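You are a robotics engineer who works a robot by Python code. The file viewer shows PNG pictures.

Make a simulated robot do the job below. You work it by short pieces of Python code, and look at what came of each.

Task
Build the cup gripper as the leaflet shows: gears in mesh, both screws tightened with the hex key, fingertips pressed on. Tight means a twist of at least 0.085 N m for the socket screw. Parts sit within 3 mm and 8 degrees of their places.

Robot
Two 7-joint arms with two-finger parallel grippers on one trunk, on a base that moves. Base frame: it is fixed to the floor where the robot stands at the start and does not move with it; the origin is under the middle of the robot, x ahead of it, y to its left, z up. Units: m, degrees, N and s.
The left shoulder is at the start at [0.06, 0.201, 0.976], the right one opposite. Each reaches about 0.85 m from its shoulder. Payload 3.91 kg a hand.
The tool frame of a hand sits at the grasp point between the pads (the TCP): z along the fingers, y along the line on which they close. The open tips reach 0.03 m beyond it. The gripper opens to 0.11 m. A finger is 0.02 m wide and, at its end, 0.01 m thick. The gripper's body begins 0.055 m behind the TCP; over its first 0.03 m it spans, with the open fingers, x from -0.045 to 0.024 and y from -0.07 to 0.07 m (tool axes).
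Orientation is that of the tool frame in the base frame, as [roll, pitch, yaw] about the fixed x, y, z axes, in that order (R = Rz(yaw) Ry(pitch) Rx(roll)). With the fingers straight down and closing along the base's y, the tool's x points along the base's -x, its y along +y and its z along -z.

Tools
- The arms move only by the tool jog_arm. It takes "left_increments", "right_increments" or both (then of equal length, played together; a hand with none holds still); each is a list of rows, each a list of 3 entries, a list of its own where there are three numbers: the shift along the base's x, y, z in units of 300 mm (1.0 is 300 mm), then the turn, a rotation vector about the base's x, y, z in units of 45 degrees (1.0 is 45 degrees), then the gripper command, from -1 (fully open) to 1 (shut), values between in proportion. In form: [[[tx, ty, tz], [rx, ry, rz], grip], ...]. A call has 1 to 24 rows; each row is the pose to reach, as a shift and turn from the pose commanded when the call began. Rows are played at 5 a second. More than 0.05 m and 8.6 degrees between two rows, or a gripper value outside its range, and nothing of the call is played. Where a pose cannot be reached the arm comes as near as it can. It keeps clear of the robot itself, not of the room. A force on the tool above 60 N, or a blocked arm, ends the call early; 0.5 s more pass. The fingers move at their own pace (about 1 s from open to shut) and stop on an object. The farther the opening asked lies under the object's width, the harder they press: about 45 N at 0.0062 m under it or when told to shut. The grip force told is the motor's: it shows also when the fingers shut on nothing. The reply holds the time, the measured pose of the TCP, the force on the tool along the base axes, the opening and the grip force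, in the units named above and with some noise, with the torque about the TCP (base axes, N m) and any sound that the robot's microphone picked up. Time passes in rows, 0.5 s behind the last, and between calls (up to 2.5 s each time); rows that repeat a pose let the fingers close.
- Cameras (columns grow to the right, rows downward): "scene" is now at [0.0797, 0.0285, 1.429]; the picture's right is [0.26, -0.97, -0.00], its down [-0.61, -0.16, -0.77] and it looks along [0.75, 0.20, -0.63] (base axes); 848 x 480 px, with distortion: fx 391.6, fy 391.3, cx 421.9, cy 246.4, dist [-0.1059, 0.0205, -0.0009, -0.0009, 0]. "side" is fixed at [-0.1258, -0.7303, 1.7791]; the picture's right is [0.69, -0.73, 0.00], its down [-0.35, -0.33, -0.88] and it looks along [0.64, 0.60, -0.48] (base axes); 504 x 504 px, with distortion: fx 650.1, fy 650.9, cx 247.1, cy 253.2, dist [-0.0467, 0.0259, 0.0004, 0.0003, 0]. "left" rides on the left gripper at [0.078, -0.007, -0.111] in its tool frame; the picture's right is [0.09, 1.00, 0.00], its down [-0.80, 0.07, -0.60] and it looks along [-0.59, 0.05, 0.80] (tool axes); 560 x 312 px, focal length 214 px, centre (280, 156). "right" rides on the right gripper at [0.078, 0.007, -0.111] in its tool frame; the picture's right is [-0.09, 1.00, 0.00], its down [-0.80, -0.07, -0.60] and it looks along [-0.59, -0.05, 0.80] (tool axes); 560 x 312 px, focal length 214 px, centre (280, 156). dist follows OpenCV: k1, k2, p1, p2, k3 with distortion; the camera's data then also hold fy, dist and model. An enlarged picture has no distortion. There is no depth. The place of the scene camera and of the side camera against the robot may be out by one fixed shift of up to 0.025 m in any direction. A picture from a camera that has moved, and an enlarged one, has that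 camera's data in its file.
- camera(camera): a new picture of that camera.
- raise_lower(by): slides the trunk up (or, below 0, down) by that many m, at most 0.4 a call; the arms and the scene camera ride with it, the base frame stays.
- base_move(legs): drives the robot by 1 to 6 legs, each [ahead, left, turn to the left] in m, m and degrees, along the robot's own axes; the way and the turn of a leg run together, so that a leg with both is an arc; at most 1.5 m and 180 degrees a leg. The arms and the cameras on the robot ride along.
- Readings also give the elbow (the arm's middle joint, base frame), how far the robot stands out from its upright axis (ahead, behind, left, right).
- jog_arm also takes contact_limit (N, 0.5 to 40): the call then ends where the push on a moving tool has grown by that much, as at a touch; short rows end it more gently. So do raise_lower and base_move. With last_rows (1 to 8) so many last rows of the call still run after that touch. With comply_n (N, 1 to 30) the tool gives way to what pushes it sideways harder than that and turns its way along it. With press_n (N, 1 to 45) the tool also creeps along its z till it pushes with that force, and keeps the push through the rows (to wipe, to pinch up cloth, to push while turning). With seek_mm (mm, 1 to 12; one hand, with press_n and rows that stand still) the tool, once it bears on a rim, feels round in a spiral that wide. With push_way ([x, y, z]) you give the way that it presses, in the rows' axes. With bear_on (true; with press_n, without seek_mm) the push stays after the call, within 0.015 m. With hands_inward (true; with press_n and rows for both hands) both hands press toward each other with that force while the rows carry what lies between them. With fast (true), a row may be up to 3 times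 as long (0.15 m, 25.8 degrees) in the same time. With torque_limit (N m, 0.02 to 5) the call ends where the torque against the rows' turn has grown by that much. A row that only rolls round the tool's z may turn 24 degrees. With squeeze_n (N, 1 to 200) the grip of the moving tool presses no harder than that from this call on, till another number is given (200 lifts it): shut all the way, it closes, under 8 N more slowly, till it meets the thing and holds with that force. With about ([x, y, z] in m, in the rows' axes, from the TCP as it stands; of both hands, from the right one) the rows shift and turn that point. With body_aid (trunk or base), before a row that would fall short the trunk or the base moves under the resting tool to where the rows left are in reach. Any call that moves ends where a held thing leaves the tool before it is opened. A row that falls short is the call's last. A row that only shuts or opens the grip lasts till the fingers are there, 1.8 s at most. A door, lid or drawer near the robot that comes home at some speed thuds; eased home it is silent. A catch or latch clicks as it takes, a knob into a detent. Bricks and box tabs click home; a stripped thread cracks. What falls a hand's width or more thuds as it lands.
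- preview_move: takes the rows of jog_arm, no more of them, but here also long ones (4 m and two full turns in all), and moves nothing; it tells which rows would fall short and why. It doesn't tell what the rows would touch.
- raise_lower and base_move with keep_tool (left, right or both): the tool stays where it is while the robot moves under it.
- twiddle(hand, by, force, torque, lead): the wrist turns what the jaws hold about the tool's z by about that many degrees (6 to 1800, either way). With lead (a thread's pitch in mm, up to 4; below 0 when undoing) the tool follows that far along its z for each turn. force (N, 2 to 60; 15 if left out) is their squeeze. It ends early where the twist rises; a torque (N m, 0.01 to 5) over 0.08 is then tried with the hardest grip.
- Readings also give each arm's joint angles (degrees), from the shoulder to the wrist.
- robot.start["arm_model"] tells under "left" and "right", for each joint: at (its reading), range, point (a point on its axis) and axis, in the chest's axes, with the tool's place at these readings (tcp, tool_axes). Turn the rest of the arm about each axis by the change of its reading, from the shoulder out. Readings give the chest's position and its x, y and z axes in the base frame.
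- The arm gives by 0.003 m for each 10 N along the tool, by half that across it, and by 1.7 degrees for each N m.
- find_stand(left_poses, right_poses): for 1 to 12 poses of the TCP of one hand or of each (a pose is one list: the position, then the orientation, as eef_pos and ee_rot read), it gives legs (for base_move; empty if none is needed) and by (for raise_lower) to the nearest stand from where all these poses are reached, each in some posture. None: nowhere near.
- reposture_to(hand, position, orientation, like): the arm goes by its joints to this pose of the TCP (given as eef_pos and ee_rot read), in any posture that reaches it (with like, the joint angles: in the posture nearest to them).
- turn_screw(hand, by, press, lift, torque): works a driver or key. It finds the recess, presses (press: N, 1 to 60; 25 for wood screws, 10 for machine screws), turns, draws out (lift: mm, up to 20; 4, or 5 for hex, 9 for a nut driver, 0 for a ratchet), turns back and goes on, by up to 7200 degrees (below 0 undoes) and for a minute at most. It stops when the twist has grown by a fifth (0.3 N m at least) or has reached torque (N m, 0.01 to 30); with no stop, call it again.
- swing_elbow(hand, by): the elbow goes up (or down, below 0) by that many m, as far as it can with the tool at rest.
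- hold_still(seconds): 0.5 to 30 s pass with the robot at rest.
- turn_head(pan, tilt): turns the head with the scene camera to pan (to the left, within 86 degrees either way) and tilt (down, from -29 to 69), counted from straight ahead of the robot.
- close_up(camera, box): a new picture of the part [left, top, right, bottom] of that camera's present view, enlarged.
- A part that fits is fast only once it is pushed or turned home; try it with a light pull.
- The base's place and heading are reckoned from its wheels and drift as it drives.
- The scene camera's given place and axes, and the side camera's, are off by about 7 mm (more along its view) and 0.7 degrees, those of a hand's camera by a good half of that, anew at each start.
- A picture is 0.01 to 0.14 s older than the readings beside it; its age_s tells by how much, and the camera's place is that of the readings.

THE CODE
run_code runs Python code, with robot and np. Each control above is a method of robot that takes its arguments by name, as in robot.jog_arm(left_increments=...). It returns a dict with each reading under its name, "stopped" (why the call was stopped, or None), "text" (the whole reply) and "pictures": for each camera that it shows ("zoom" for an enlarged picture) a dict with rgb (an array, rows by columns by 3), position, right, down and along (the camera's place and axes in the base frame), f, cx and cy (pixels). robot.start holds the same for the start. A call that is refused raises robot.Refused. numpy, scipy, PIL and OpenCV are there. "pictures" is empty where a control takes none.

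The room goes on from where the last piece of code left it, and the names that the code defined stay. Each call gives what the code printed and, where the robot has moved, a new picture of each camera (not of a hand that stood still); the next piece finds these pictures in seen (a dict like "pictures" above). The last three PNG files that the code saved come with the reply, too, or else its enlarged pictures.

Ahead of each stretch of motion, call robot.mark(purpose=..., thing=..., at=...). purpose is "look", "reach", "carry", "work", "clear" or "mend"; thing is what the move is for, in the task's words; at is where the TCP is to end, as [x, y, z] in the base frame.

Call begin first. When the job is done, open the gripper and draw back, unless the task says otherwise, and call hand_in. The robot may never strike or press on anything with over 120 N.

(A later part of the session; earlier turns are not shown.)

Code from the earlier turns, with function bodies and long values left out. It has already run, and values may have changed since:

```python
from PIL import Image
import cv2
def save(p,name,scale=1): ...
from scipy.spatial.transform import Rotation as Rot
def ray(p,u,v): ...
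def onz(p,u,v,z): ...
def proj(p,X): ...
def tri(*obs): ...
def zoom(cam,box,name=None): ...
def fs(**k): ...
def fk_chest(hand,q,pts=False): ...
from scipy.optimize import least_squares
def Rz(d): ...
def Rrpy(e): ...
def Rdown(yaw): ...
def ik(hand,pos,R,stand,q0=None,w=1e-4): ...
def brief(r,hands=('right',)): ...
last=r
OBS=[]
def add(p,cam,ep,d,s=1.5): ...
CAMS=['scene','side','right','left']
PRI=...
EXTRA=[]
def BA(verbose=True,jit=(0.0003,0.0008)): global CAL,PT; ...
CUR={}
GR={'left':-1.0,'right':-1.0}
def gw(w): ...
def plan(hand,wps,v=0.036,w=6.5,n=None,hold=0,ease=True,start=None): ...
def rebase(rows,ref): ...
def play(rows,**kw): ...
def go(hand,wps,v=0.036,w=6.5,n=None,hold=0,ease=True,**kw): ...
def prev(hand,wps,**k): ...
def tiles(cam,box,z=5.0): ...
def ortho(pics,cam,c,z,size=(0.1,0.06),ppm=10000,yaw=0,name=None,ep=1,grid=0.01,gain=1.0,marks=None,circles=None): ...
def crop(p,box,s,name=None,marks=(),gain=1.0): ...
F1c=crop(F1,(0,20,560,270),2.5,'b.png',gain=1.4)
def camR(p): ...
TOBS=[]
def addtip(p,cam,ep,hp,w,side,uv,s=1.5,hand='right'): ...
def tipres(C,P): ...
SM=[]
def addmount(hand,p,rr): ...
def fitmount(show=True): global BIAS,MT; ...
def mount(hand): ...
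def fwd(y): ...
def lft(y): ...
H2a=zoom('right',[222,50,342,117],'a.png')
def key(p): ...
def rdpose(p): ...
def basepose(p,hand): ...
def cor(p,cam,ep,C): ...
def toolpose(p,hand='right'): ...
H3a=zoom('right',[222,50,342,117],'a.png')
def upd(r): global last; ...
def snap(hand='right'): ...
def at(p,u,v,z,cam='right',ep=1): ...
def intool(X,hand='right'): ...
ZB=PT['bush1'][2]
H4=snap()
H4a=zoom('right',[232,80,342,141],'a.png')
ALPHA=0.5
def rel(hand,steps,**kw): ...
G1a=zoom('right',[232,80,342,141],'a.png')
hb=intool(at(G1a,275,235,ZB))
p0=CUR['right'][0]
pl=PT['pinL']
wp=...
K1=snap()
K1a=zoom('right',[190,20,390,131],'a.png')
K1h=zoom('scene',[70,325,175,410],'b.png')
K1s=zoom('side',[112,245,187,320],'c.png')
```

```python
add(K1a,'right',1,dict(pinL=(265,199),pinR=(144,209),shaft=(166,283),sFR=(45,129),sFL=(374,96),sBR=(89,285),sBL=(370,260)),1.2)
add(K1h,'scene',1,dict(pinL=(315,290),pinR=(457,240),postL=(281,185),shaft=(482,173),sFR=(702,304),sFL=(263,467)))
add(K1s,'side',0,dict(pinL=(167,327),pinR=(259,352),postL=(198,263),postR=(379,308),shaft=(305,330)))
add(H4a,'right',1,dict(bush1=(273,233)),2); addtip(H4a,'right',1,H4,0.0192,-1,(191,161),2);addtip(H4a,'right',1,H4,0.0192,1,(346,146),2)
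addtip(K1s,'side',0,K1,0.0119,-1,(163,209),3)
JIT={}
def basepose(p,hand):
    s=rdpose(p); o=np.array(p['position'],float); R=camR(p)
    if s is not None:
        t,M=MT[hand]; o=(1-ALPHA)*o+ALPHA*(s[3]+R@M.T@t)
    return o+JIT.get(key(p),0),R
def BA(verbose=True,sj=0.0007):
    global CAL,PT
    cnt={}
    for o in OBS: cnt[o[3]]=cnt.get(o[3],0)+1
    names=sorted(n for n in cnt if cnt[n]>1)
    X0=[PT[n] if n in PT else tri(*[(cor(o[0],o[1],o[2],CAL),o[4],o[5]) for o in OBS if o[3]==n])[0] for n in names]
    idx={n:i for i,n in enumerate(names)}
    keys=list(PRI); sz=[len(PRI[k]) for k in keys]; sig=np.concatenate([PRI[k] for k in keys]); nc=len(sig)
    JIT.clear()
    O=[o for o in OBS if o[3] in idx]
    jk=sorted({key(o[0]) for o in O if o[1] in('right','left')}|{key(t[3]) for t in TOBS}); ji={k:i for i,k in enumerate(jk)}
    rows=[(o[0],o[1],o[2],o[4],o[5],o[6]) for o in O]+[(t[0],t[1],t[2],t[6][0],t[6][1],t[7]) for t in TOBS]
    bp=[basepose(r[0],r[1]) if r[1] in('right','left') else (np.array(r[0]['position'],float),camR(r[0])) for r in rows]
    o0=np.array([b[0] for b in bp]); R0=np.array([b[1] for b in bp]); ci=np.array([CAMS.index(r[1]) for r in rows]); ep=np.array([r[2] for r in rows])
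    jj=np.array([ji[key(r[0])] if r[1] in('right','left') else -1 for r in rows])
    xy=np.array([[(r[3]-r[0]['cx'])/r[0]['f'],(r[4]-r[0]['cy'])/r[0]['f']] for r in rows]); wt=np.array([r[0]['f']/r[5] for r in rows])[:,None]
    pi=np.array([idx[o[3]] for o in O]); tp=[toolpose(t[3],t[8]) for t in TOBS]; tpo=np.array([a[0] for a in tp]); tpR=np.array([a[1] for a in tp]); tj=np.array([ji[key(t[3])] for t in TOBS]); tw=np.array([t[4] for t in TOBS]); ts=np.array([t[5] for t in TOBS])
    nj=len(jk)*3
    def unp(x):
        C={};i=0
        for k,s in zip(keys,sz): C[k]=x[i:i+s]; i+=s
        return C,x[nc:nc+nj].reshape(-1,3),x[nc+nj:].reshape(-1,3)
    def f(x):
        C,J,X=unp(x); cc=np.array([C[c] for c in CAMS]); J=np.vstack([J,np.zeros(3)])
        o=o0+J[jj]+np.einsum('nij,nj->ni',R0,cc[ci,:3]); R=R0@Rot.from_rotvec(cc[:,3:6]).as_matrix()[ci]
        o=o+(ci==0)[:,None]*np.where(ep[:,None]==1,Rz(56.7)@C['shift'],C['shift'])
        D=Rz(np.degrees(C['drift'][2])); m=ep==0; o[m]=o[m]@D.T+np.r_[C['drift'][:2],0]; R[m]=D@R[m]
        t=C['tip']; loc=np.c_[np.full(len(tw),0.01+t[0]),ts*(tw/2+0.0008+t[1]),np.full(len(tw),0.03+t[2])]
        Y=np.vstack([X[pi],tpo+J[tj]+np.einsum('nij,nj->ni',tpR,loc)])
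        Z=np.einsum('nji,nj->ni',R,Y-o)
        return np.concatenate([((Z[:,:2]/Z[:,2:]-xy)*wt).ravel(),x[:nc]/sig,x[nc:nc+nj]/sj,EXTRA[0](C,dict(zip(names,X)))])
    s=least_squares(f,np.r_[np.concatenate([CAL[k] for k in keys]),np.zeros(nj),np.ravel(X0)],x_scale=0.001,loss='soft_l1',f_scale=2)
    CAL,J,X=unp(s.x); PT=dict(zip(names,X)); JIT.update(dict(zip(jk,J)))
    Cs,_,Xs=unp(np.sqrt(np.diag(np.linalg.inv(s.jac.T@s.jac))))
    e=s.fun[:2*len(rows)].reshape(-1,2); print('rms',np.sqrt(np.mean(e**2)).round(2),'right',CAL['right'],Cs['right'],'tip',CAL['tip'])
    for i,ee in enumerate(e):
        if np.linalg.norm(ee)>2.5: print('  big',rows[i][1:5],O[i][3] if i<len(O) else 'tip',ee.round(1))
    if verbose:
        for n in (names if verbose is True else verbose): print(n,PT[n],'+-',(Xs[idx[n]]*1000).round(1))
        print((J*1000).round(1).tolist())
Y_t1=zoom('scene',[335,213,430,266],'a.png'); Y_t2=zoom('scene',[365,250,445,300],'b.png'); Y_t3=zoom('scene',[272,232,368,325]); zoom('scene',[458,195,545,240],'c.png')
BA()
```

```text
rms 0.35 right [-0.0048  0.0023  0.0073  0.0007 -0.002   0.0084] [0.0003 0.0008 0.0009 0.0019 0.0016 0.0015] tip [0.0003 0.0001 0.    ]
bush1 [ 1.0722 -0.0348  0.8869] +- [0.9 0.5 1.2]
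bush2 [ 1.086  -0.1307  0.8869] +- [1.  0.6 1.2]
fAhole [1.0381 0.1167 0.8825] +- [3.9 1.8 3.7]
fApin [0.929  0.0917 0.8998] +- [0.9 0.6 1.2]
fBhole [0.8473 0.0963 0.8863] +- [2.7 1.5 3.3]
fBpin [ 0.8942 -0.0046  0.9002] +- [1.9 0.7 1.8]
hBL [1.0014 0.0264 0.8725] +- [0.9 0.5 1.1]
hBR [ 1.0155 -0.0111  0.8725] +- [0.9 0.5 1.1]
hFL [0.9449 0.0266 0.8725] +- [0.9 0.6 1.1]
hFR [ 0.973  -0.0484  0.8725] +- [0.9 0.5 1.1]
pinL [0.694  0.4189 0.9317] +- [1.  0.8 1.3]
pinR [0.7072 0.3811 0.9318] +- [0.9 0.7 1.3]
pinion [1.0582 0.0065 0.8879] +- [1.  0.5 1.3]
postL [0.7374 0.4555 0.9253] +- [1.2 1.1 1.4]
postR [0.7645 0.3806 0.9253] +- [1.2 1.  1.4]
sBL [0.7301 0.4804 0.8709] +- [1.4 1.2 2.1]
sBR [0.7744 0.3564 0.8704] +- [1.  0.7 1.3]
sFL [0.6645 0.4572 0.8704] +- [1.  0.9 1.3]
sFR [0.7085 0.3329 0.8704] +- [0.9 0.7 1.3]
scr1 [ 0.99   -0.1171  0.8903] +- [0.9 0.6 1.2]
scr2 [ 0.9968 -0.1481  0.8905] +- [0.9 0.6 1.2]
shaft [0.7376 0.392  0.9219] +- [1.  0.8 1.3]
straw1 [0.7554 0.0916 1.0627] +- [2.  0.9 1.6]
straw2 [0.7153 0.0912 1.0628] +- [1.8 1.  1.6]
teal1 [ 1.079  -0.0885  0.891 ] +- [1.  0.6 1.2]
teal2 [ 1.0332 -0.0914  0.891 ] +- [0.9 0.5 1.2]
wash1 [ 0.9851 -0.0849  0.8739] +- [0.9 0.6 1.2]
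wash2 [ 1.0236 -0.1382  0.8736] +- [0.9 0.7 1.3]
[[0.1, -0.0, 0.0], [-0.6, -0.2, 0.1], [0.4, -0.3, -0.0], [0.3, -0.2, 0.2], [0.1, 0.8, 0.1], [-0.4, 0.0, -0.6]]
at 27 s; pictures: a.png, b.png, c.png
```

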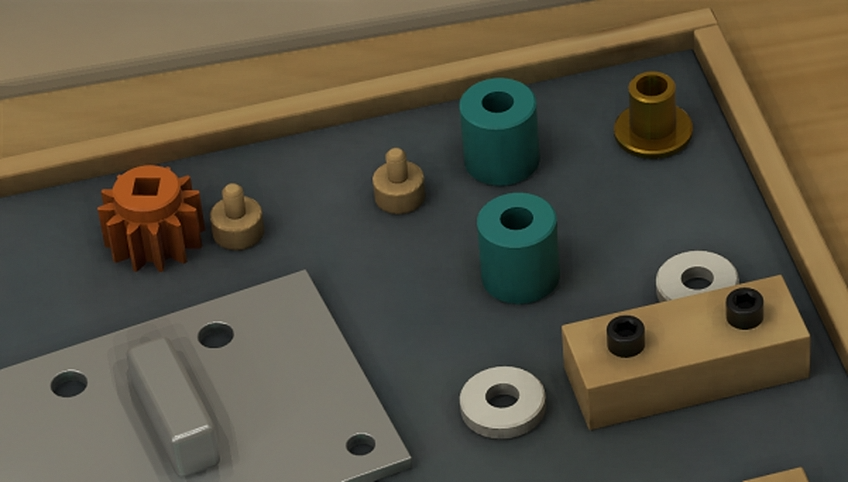

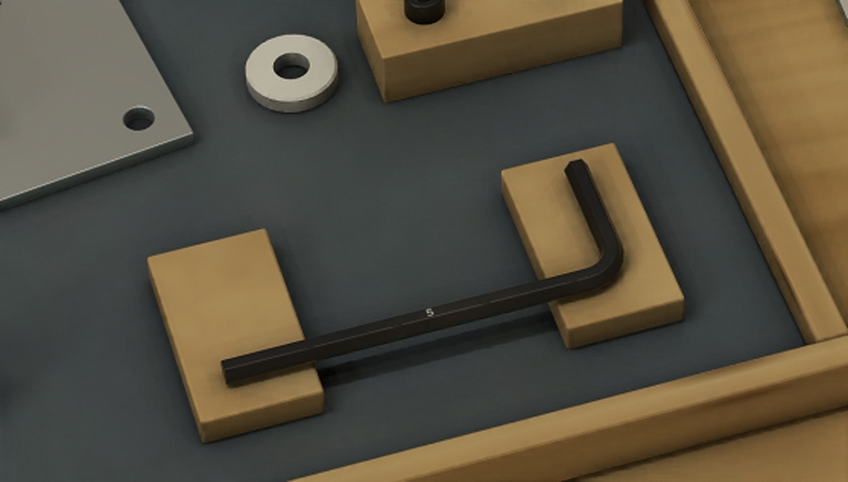

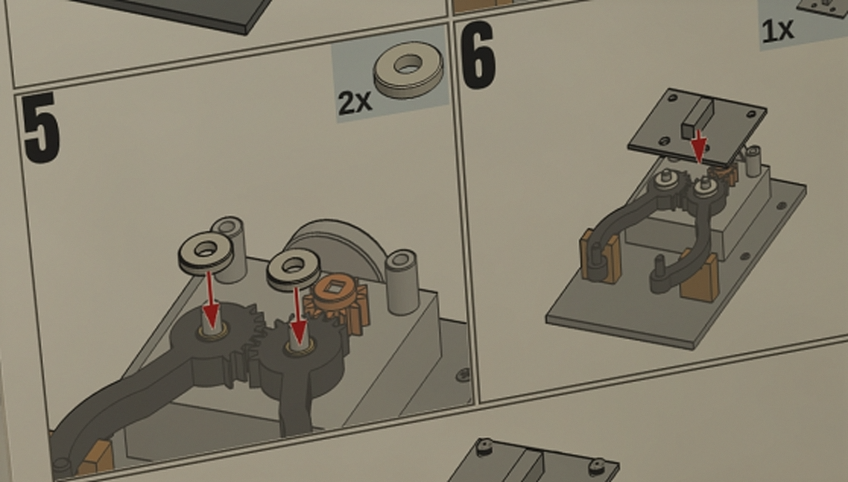

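```python
add(Y_t1,'scene',1,dict(pinion=(147,186),teal1=(498,101),teal2=(517,217),bush2=(652,84),wash1=(502,395),wash2=(697,277),scr1=(626,327),scr2=(745,298),hFR=(360,444),hBR=(215,334),hBL=(69,383)))
BA(['pinL','pinR','bush2'])
EP={'right':1,'left':1,'scene':1,'side':0}
def circ(c,r,R=np.eye(3),n=60):
    a=np.linspace(0,2*np.pi,n); return np.asarray(c)+(np.c_[r*np.cos(a),r*np.sin(a),0*a])@R.T
def look(cam,X,half=0.022,zmax=7.0):
    """zoom centred on world point X"""
    p=robot.camera(camera=cam)['pictures'][cam]; q=cor(p,cam,EP[cam],CAL); u,v=proj(q,X)
    H,W=p['rgb'].shape[:2]; d=(np.asarray(X)-q['position'])@q['along']; hh=max(half*p['f']/d,H/zmax/2); hw=hh*W/H
    u=min(max(u,hw),W-hw); v=min(max(v,hh),H-hh)
    z=zoom(cam,[u-hw,v-hh,u+hw,v+hh]); z['cam']=cam; return z
def view(p,X,half=0.02,size=600,curves=(),gain=1.2):
    """square crop round X, upsampled; returns picture dict with 'draw' image"""
    cam=p['cam']; q=cor(p,cam,EP[cam],CAL); u,v=proj(q,X); d=(np.asarray(X)-q['position'])@q['along']; h=half*p['f']/d
    c=crop(p,(u-h,v-h,u+h*1.0001,v+h*1.0001),size/(2*h),gain=gain); im=c['rgb'].copy(); q=cor(c,cam,EP[cam],CAL)
    for cv_ in curves:
        col=(0,255,255)
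        if isinstance(cv_,tuple): cv_,col=cv_
        uv=proj(q,np.atleast_2d(cv_))
        if len(uv)==1: cv2.drawMarker(im,tuple(int(round(a)) for a in uv[0]),col,cv2.MARKER_CROSS,9,1)
        else:
            for a in uv: cv2.circle(im,(int(a[0]*16),int(a[1]*16)),14,col,-1,cv2.LINE_AA,4)
    c['draw']=im[:size,:size]; return c
def show(vs,name):
    Image.fromarray(np.hstack([v['draw'] for v in vs])).save(name)
def world(t,hand='right'): return CUR[hand][0]+CUR[hand][1]@np.asarray(t,float)
MAG=(255,0,255)
def bushcurves(hb,h=0.017):
    R=CUR['right'][1]
    return [circ(world(hb),0.006,R,24),circ(world(hb+[0,0,h]),0.0105,R,36),circ(world(hb+[0,0,h-0.002]),0.0105,R,36)]
CUR['right']=toolpose(K1)
L=[look(c,world(hb+[0,0,0.01])) for c in ('right','scene','side')]
show([view(p,world(hb+[0,0,0.01]),0.018,600,bushcurves(hb)) for p in L],'a.png')
```

```text
rms 0.37 right [-0.0047  0.0024  0.0073  0.0008 -0.0023  0.0081] [0.0003 0.0008 0.0009 0.0019 0.0015 0.0015] tip [0.0002 0.0002 0.    ]
pinL [0.694  0.4188 0.9318] +- [1.  0.8 1.3]
pinR [0.7072 0.381  0.9318] +- [0.9 0.7 1.3]
bush2 [ 1.0864 -0.1309  0.8869] +- [1.  0.6 1.2]
[[0.1, -0.0, 0.0], [-0.7, -0.1, 0.1], [0.3, -0.4, -0.1], [0.3, -0.2, 0.3], [0.2, 0.7, 0.2], [-0.3, 0.0, -0.6]]
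at 27 s; pictures: a.png
```

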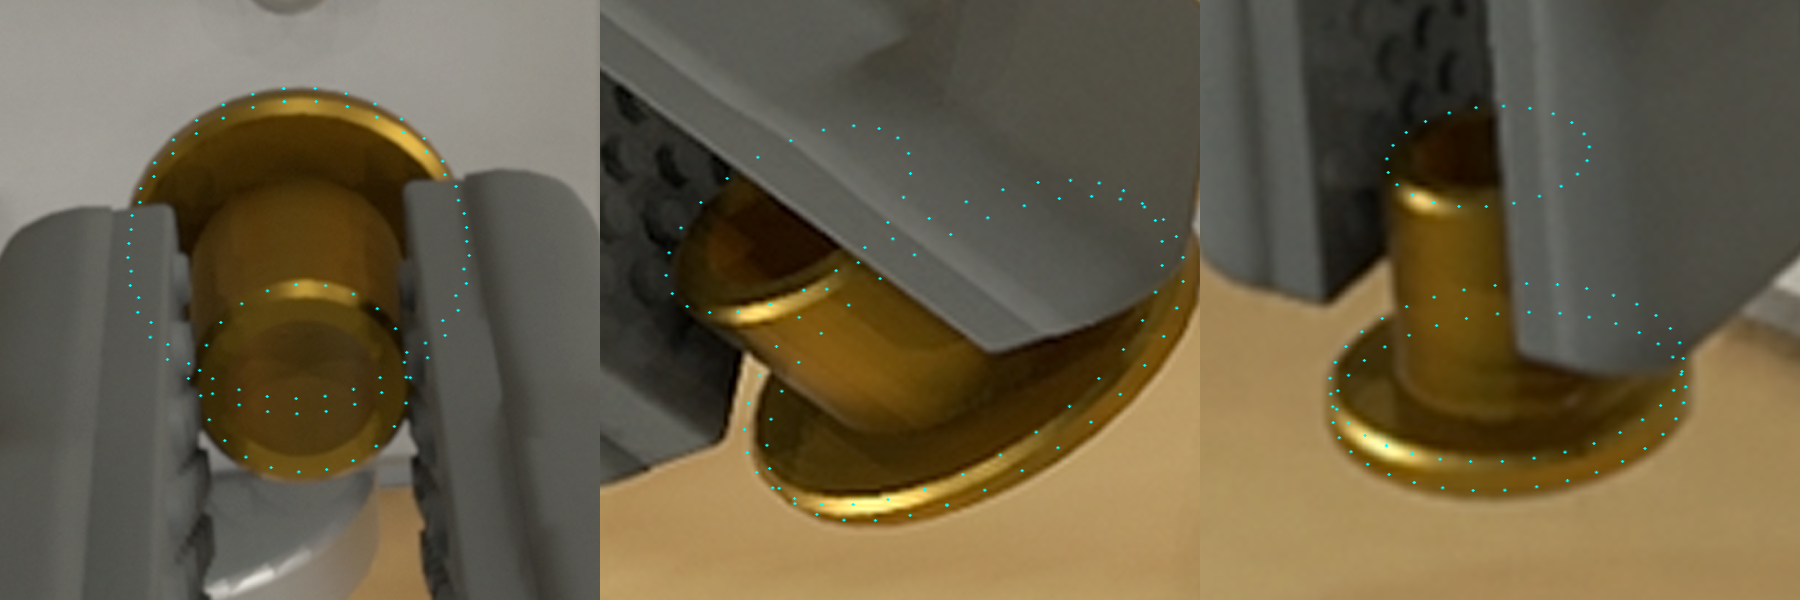

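```python
def place_pose(X,t,R): return np.asarray(X)-R@np.asarray(t)
hb=hb+[-0.0002,0,0]
R=Rdown(20); tb=hb+[0,0,0.0172]
r=go('right',[(place_pose(PT['pinL']+[0,0,0.004],tb,R),R,None)],v=0.018,hold=1)
K2=snap()
def pincurves(n,h=0.030): return [(circ(PT[n]-[0,0,0.001],0.004,n=20),MAG),(circ(PT[n]-[0,0,h],0.004,n=20),MAG)]
def bushcurves(hb,h=0.0172):
    R=CUR['right'][1]
    return [circ(world(hb),0.006,R,24),circ(world(hb+[0,0,h]),0.011,R,36)]
print('err mm',(world(tb)-PT['pinL'])*1000)
X=PT['pinL']; L=[look(c,X,0.03) for c in ('right','scene','side')]
show([view(p,X-[0,0,0.005],0.028,600,bushcurves(hb)+pincurves('pinL')) for p in L],'a.png')
X=PT['pinR']; L2=[look(c,X,0.03) for c in ('right','scene','side')]
show([view(p,X-[0,0,0.012],0.02,600,pincurves('pinR')) for p in L2],'b.png')
```

```text
>> right joints allow a turn about the tool's z of: [130.0, -240.0]
t=28.5 stopped=None
 right pos [0.6976 0.4215 0.9745] rot [179.7, -0.1, -159.8] F [-0.2, 0.1, 0.1] M [0.02, -0.03, 0.01] w 0.0119 gf 25.4
   q [-16.5, 62.9, -8.7, 44.5, -11.9, 77.3, 51.9]
tool [0.6975 0.4207 0.9748] [ 179.78   -0.19 -159.75] off mm [-0.1 -0.8  0.3]
err mm [1.0271 1.2458 3.9787]
at 29 s; pictures: scene, right, side, a.png, b.png
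```

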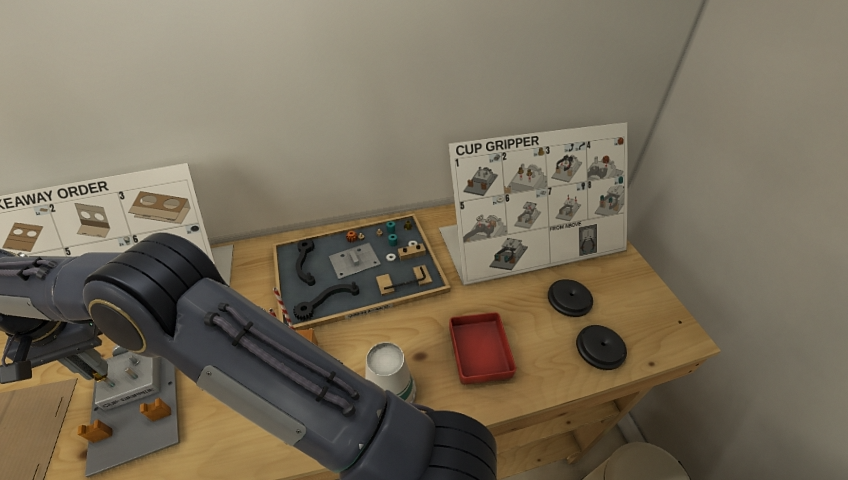

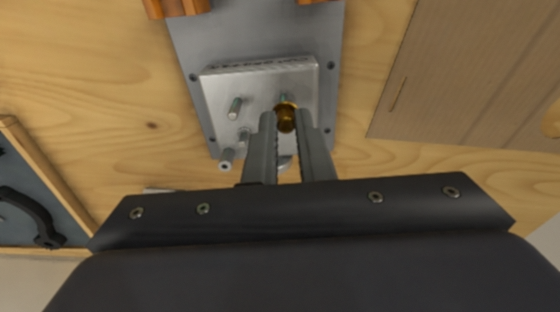

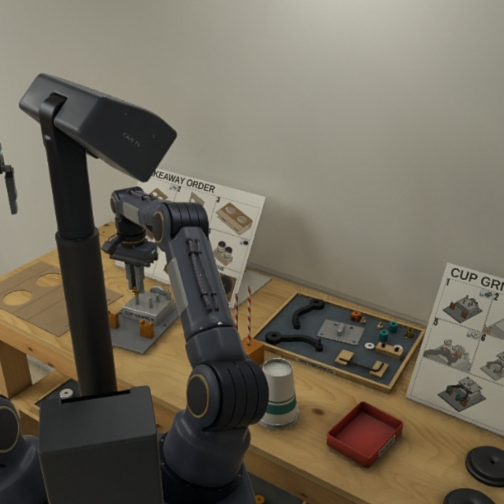

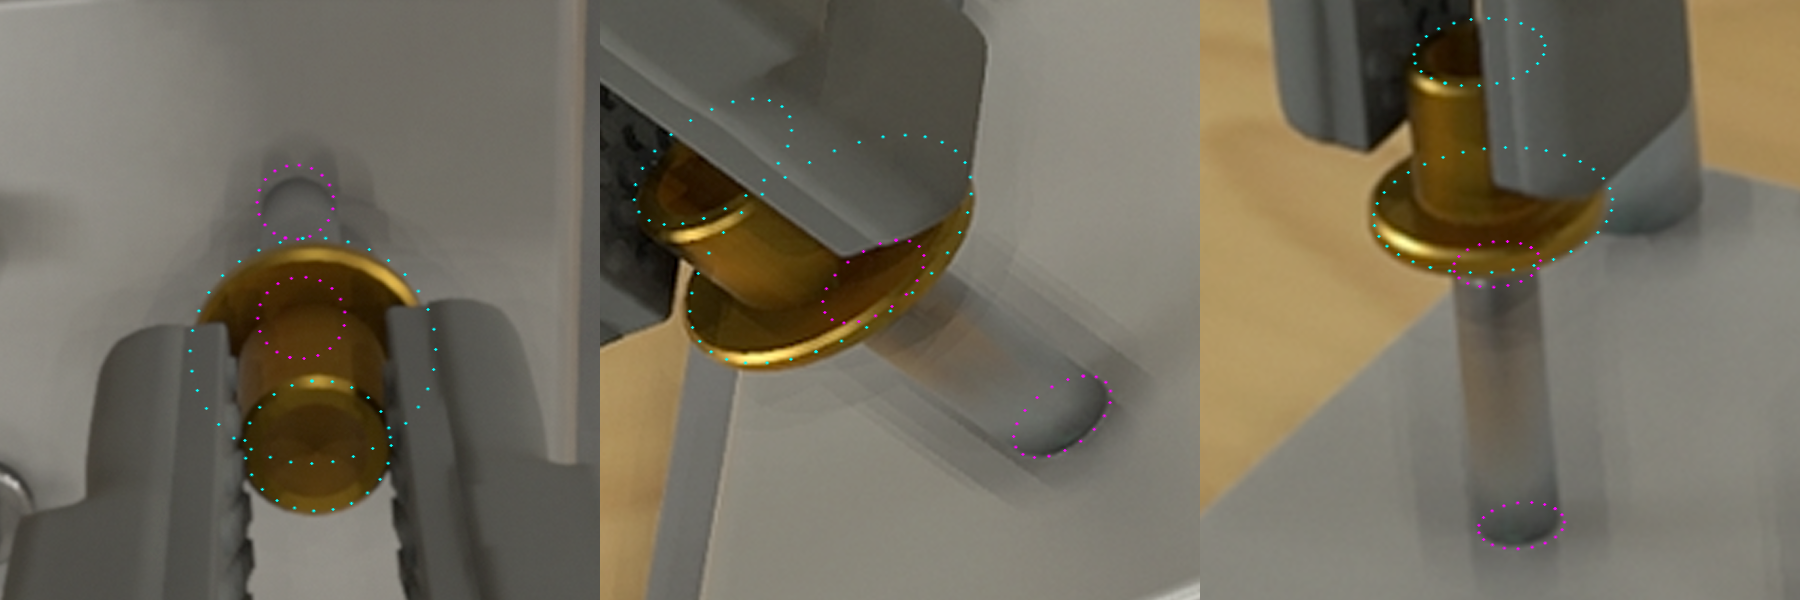

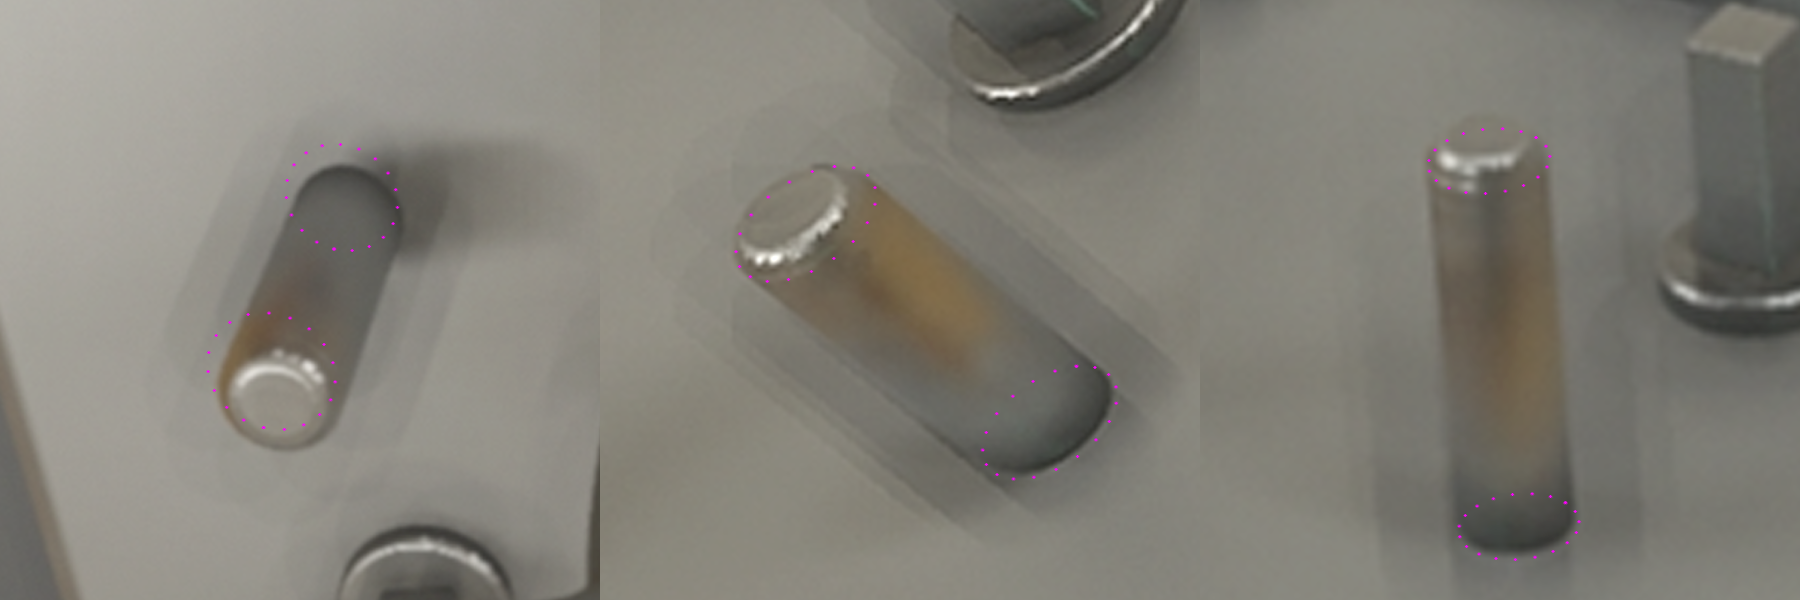

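```python
def line(hand,d,step=0.004,first=None,hold=0,grip=None,**kw):
    d=np.array(d,float); f=np.zeros(3) if first is None else np.array(first,float)
    n=max(1,int(np.ceil(np.linalg.norm(d)/step)))
    st=[(f+d*(i+1)/n,None,grip) for i in range(n)]
    return rel(hand,st+[st[-1]]*hold,**kw)
z0=CUR['right'][0][2]
r=line('right',[0,0,-0.036],0.003,first=-0.0004*lft(20),contact_limit=4)
print('went down mm',(z0-CUR['right'][0][2])*1000)
K3=snap(); X=PT['pinL']; L=[look(c,X,0.03) for c in ('right','scene','side')]
show([view(p,X-[0,0,0.015],0.028,600) for p in L],'a.png')
```

```text
>> right joints allow a turn about the tool's z of: [130.0, -240.0] | stopped in row 12 (right hand): the force on the tool changed by as much as was asked; the commanded pose now lies on the row's line, as far along as the tool got
t=31.7 stopped=stopped in row 12 (right hand): the force on the tool changed by as much as was asked; the commanded pose now lies on the row's line, as far along as the tool got
 right pos [0.697  0.4201 0.9415] rot [-179.9, 0.2, -159.7] F [-0.3, 0.7, 0.8] M [0.02, 0.01, 0.02] w 0.0119 gf 25.9
   q [-15.9, 64.8, -9.1, 47.0, -12.1, 72.8, 52.3]
went down mm 33.00000000000003
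tool [0.6969 0.4199 0.9416] [ 179.93    0.22 -159.75] off mm [-0.1 -0.2  0.1]
at 32 s; pictures: scene, right, side, a.png
```

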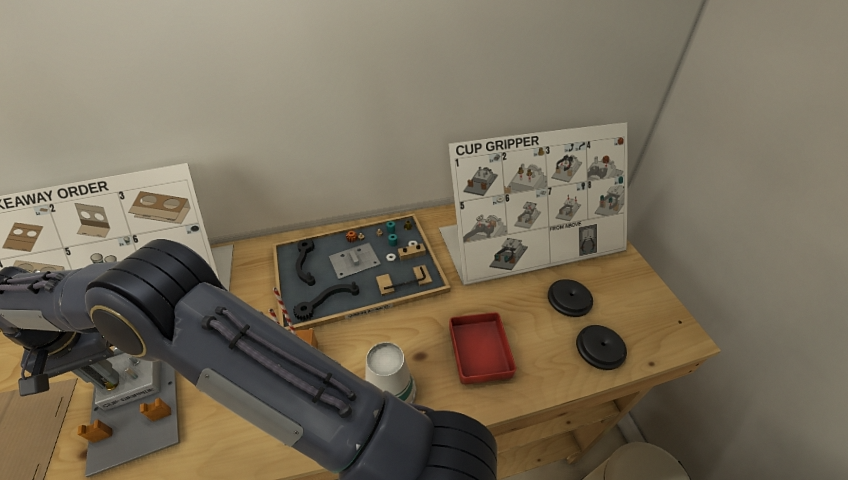

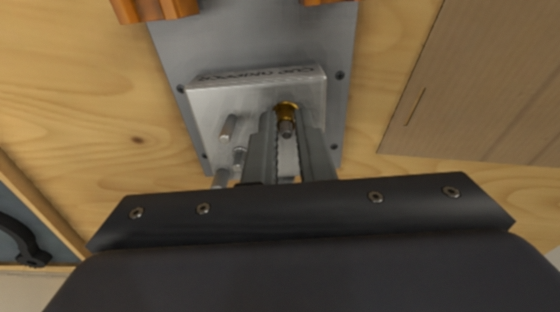

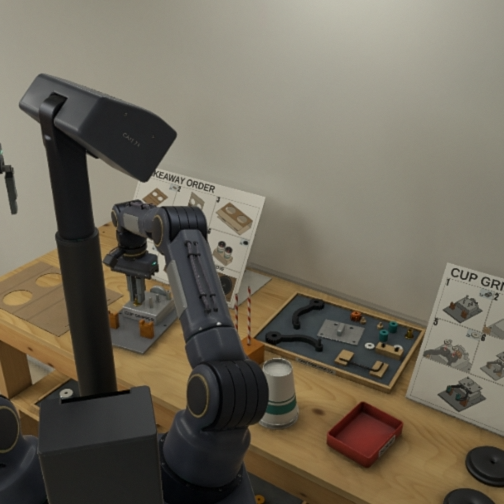

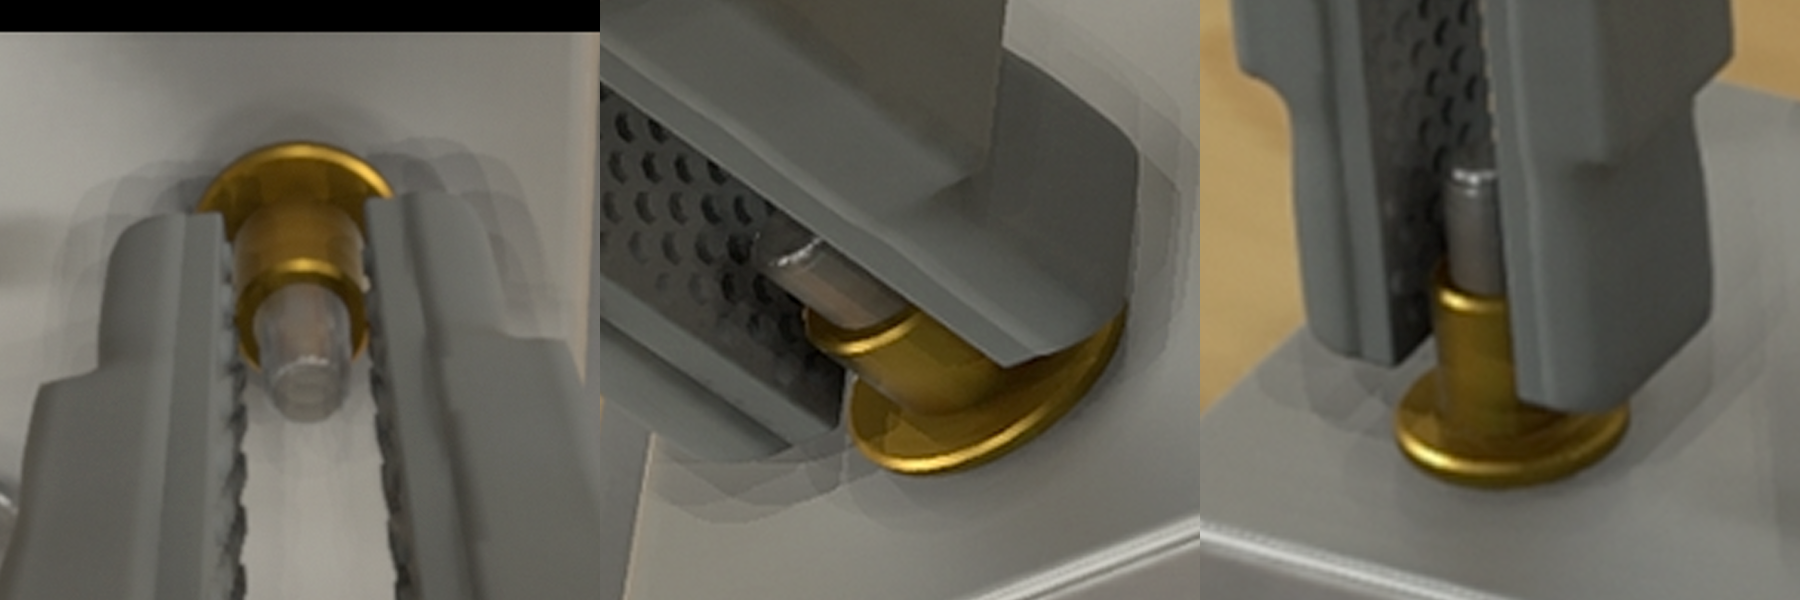

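```python
ZBLK=CUR['right'][0][2]-tb[2]; print('block top',ZBLK)
def grip(hand,g,n=2,**kw): return rel(hand,[([0,0,0],None,g)]*n,**kw)
p0=CUR['right'][0].copy()
robot.mark(purpose='clear',thing='first bushing',at=(p0+[0,0,0.05]).tolist())
r=rel('right',[([0,0,0],None,gw(0.02))]*2+[([0,0,z],None,None) for z in (0.004,0.014,0.03,0.05)])
b2=PT['bush2']; t=b2+0.001*fwd(11)+[0,0,0.044]
robot.mark(purpose='reach',thing='second bushing',at=(b2+[0,0,0.022]).tolist())
wp=[([0.74,0.35,1.06],Rdown(20),None),([0.86,0.18,1.085],Rdown(17),None),([1.0,0.0,1.03],Rdown(13),None),(t+[-0.012,0.008,0.04],Rdown(11),None),(t,Rdown(11),gw(0.019))]
r=go('right',wp,hold=1)
M1=snap()
L=[look(c,b2,0.03) for c in ('right','side')]
V=[view(p,b2,0.025,600,[circ(b2,0.006,n=24),circ(b2-[0,0,0.016],0.011,n=36)]) for p in L]; show(V,'a.png'); print(intool(b2))
```

```text
block top 0.9025612961643007
  >> right joints allow a turn about the tool's z of: [130.0, -230.0]
t=33.6 stopped=None
 right pos [0.6951 0.4201 0.9907] rot [180.0, 0.2, -159.7] F [0.2, -0.5, -0.1] M [0.0, -0.01, 0.01] w 0.0200 gf 0.0
   q [-17.4, 61.9, -9.1, 43.5, -11.9, 79.4, 51.9]
  >> right joints allow a turn about the tool's z of: [190.0, -170.0]
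  >> right joints allow a turn about the tool's z of: [190.0, -170.0]
t=40.8 stopped=None
 right pos [ 1.0879 -0.1298  0.932 ] rot [179.8, 0.0, -169.0] F [0.2, 0.3, 1.1] M [0.0, 0.04, 0.0] w 0.0200 gf 0.1
   q [49.7, 51.7, -15.1, 34.0, 1.4, 78.2, -11.7]
tool [ 1.0888 -0.1305  0.9325] [ 179.83   -0.09 -169.06] off mm [ 0.9 -0.7  0.5]
[ 0.0024 -0.      0.0456]
at 41 s; pictures: scene, right, side, a.png
```

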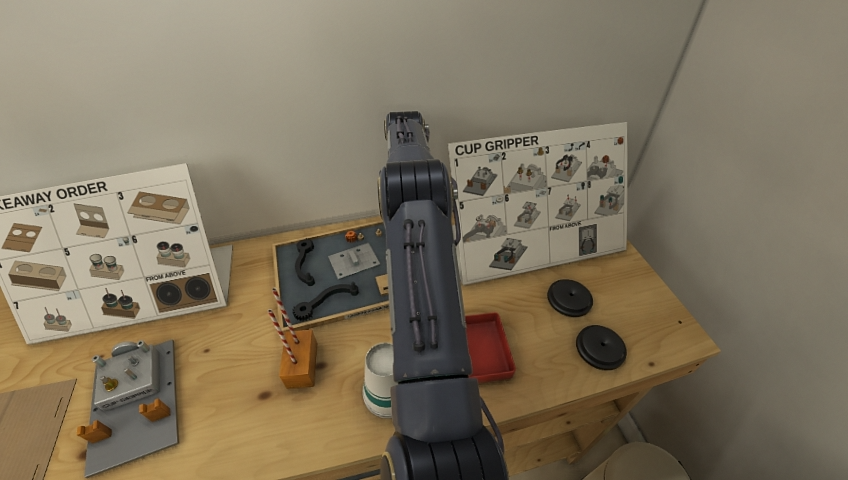

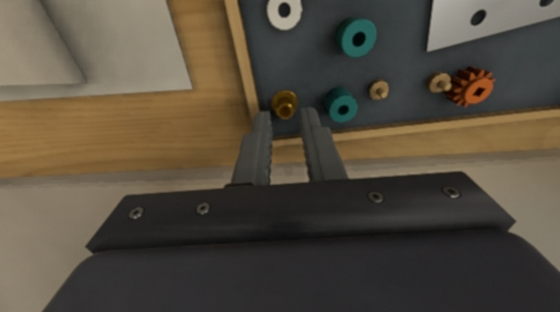

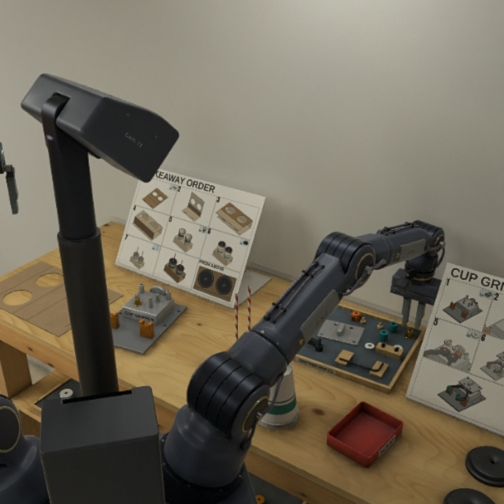

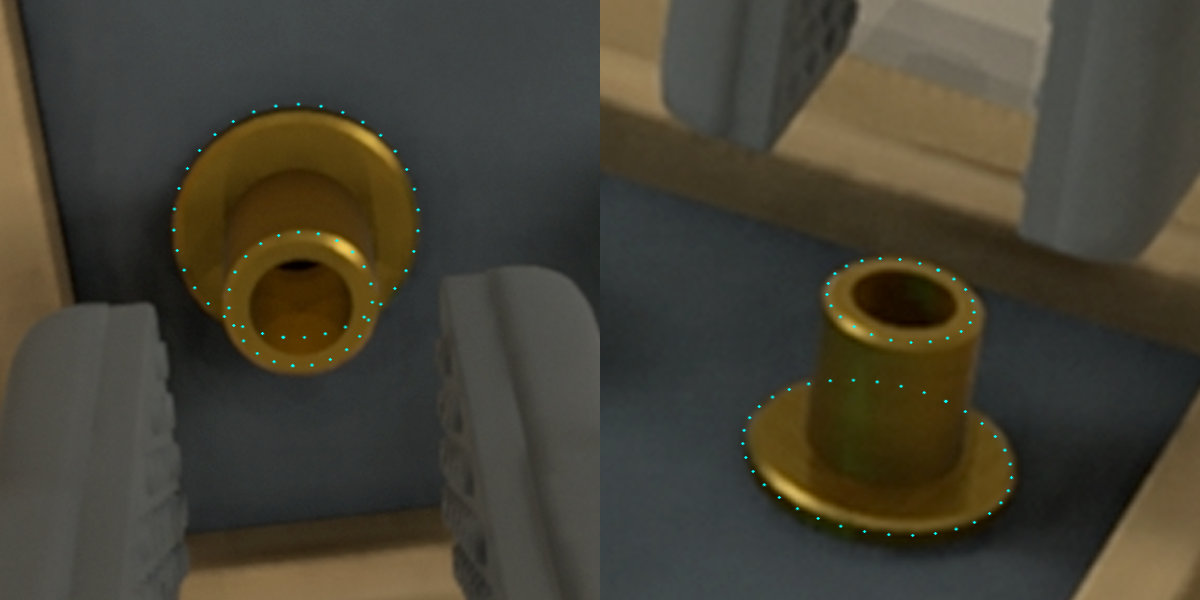

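```python
add(V[0],'right',1,dict(bush2=(300,304)),3)
r=line('right',[0,0,-0.0232],0.005,first=-0.001*fwd(11),grip=gw(0.0168),contact_limit=5)
if not r['stopped']:
    r=grip('right',1)
    G2=snap(); p=look('right',b2,0.02); V=[view(p,b2,0.02,600,[circ(b2,0.0065,n=24),circ(b2-[0,0,0.016],0.011,n=36)])]; show(V,'a.png'); print(intool(b2))
```

```text
>> right joints allow a turn about the tool's z of: [190.0, -170.0]
t=42.3 stopped=None
 right pos [ 1.0879 -0.1297  0.9089] rot [179.8, -0.1, -169.0] F [0.2, -0.1, 0.6] M [-0.02, -0.04, 0.0] w 0.0169 gf 0.1
   q [50.1, 53.1, -14.9, 35.4, 1.5, 75.5, -11.8]
  >> right joints allow a turn about the tool's z of: [190.0, -170.0]
t=43.4 stopped=None
 right pos [ 1.0883 -0.13    0.9086] rot [179.9, 0.1, -169.1] F [0.0, -0.4, 1.0] M [-0.04, 0.02, 0.02] w 0.0118 gf 22.1
   q [50.0, 52.9, -15.0, 35.8, 1.5, 75.0, -11.8]
tool [ 1.0877 -0.131   0.9089] [ 179.89    0.04 -169.09] off mm [-0.6 -1.   0.3]
[0.0013 0.0003 0.022 ]
at 43 s; pictures: scene, right, side, a.png
```

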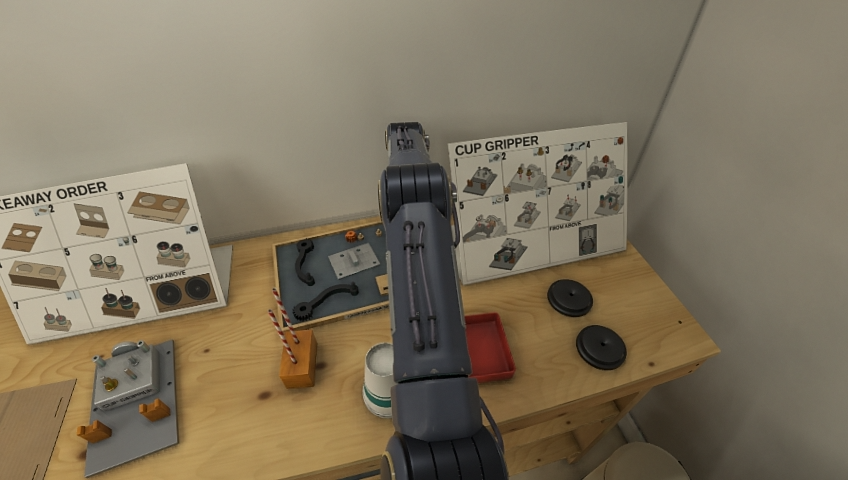

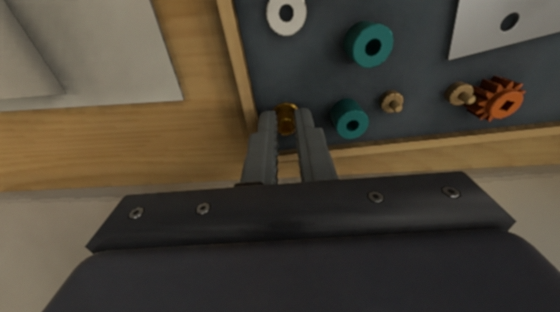

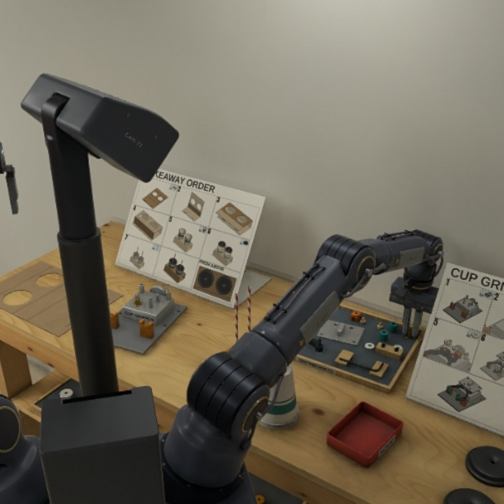

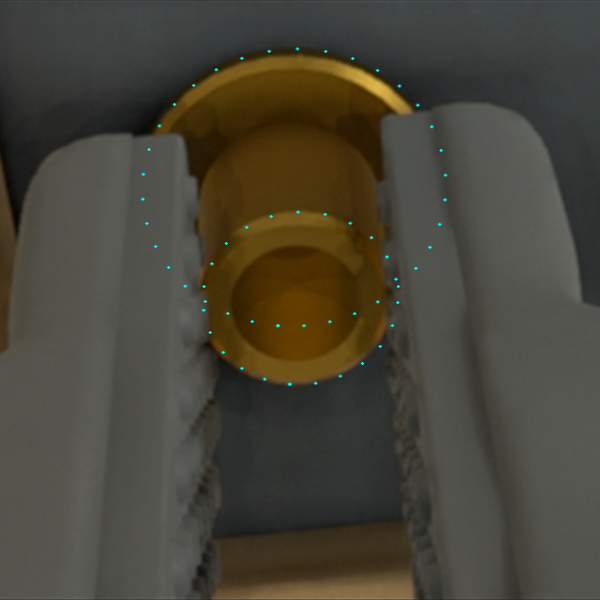

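```python
hb=intool(at(V[0],295,301,b2[2])); print(hb); tb=hb+[0,0,0.0172]
p0=CUR['right'][0].copy(); R=Rdown(20); t=place_pose(PT['pinR']+[0,0,0.006],tb,R)
robot.mark(purpose='carry',thing='second bushing to the right pin',at=(t-[0,0,0.035]).tolist())
wp=[(p0+[-0.002,0,0.035],Rdown(11),None),([1.0,-0.01,1.02],Rdown(13),None),([0.86,0.18,1.085],Rdown(17),None),([0.75,0.33,1.06],R,None),(t+[0.002,-0.003,0.03],R,None),(t,R,None)]
r=go('right',wp,hold=1)
K4=snap()
def bushcurves(hb,h=0.016):
    R=CUR['right'][1]
    return [circ(world(hb),0.0065,R,24),circ(world(hb+[0,0,h]),0.011,R,36)]
print('err mm',(world(tb)-PT['pinR'])*1000)
X=PT['pinR']; L=[look(c,X-[0,0,0.008],0.03) for c in ('right','scene','side')]
Va=[view(p,X-[0,0,0.005],0.028,600,bushcurves(hb)+pincurves('pinR',0.0292)) for p in L]; show(Va,'a.png')
X=PT['pinL']; L2=[look(c,X-[0,0,0.01],0.03) for c in ('right','scene','side')]
Vb=[view(p,X-[0,0,0.012],0.02,600,[(circ(X-[0,0,0.001],0.004,n=20),MAG),(X,MAG),circ([X[0],X[1],ZBLK+0.001],0.011,n=36)]) for p in L2]; show(Vb,'b.png')
```

```text
[ 0.0013 -0.      0.022 ]
  >> right joints allow a turn about the tool's z of: [140.0, -240.0]
  >> right joints allow a turn about the tool's z of: [140.0, -240.0]
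t=50.2 stopped=None
 right pos [0.7085 0.3818 0.9759] rot [-179.9, -0.3, -160.4] F [-0.3, -0.2, 0.2] M [-0.02, -0.01, -0.03] w 0.0118 gf 22.4
   q [-16.1, 55.9, -10.8, 56.6, -11.2, 72.0, 50.7]
tool [0.7085 0.3809 0.9765] [-179.93   -0.33 -160.32] off mm [ 0.  -0.9  0.6]
err mm [ 0.0154 -0.689   5.5397]
at 50 s; pictures: scene, right, side, a.png, b.png
```

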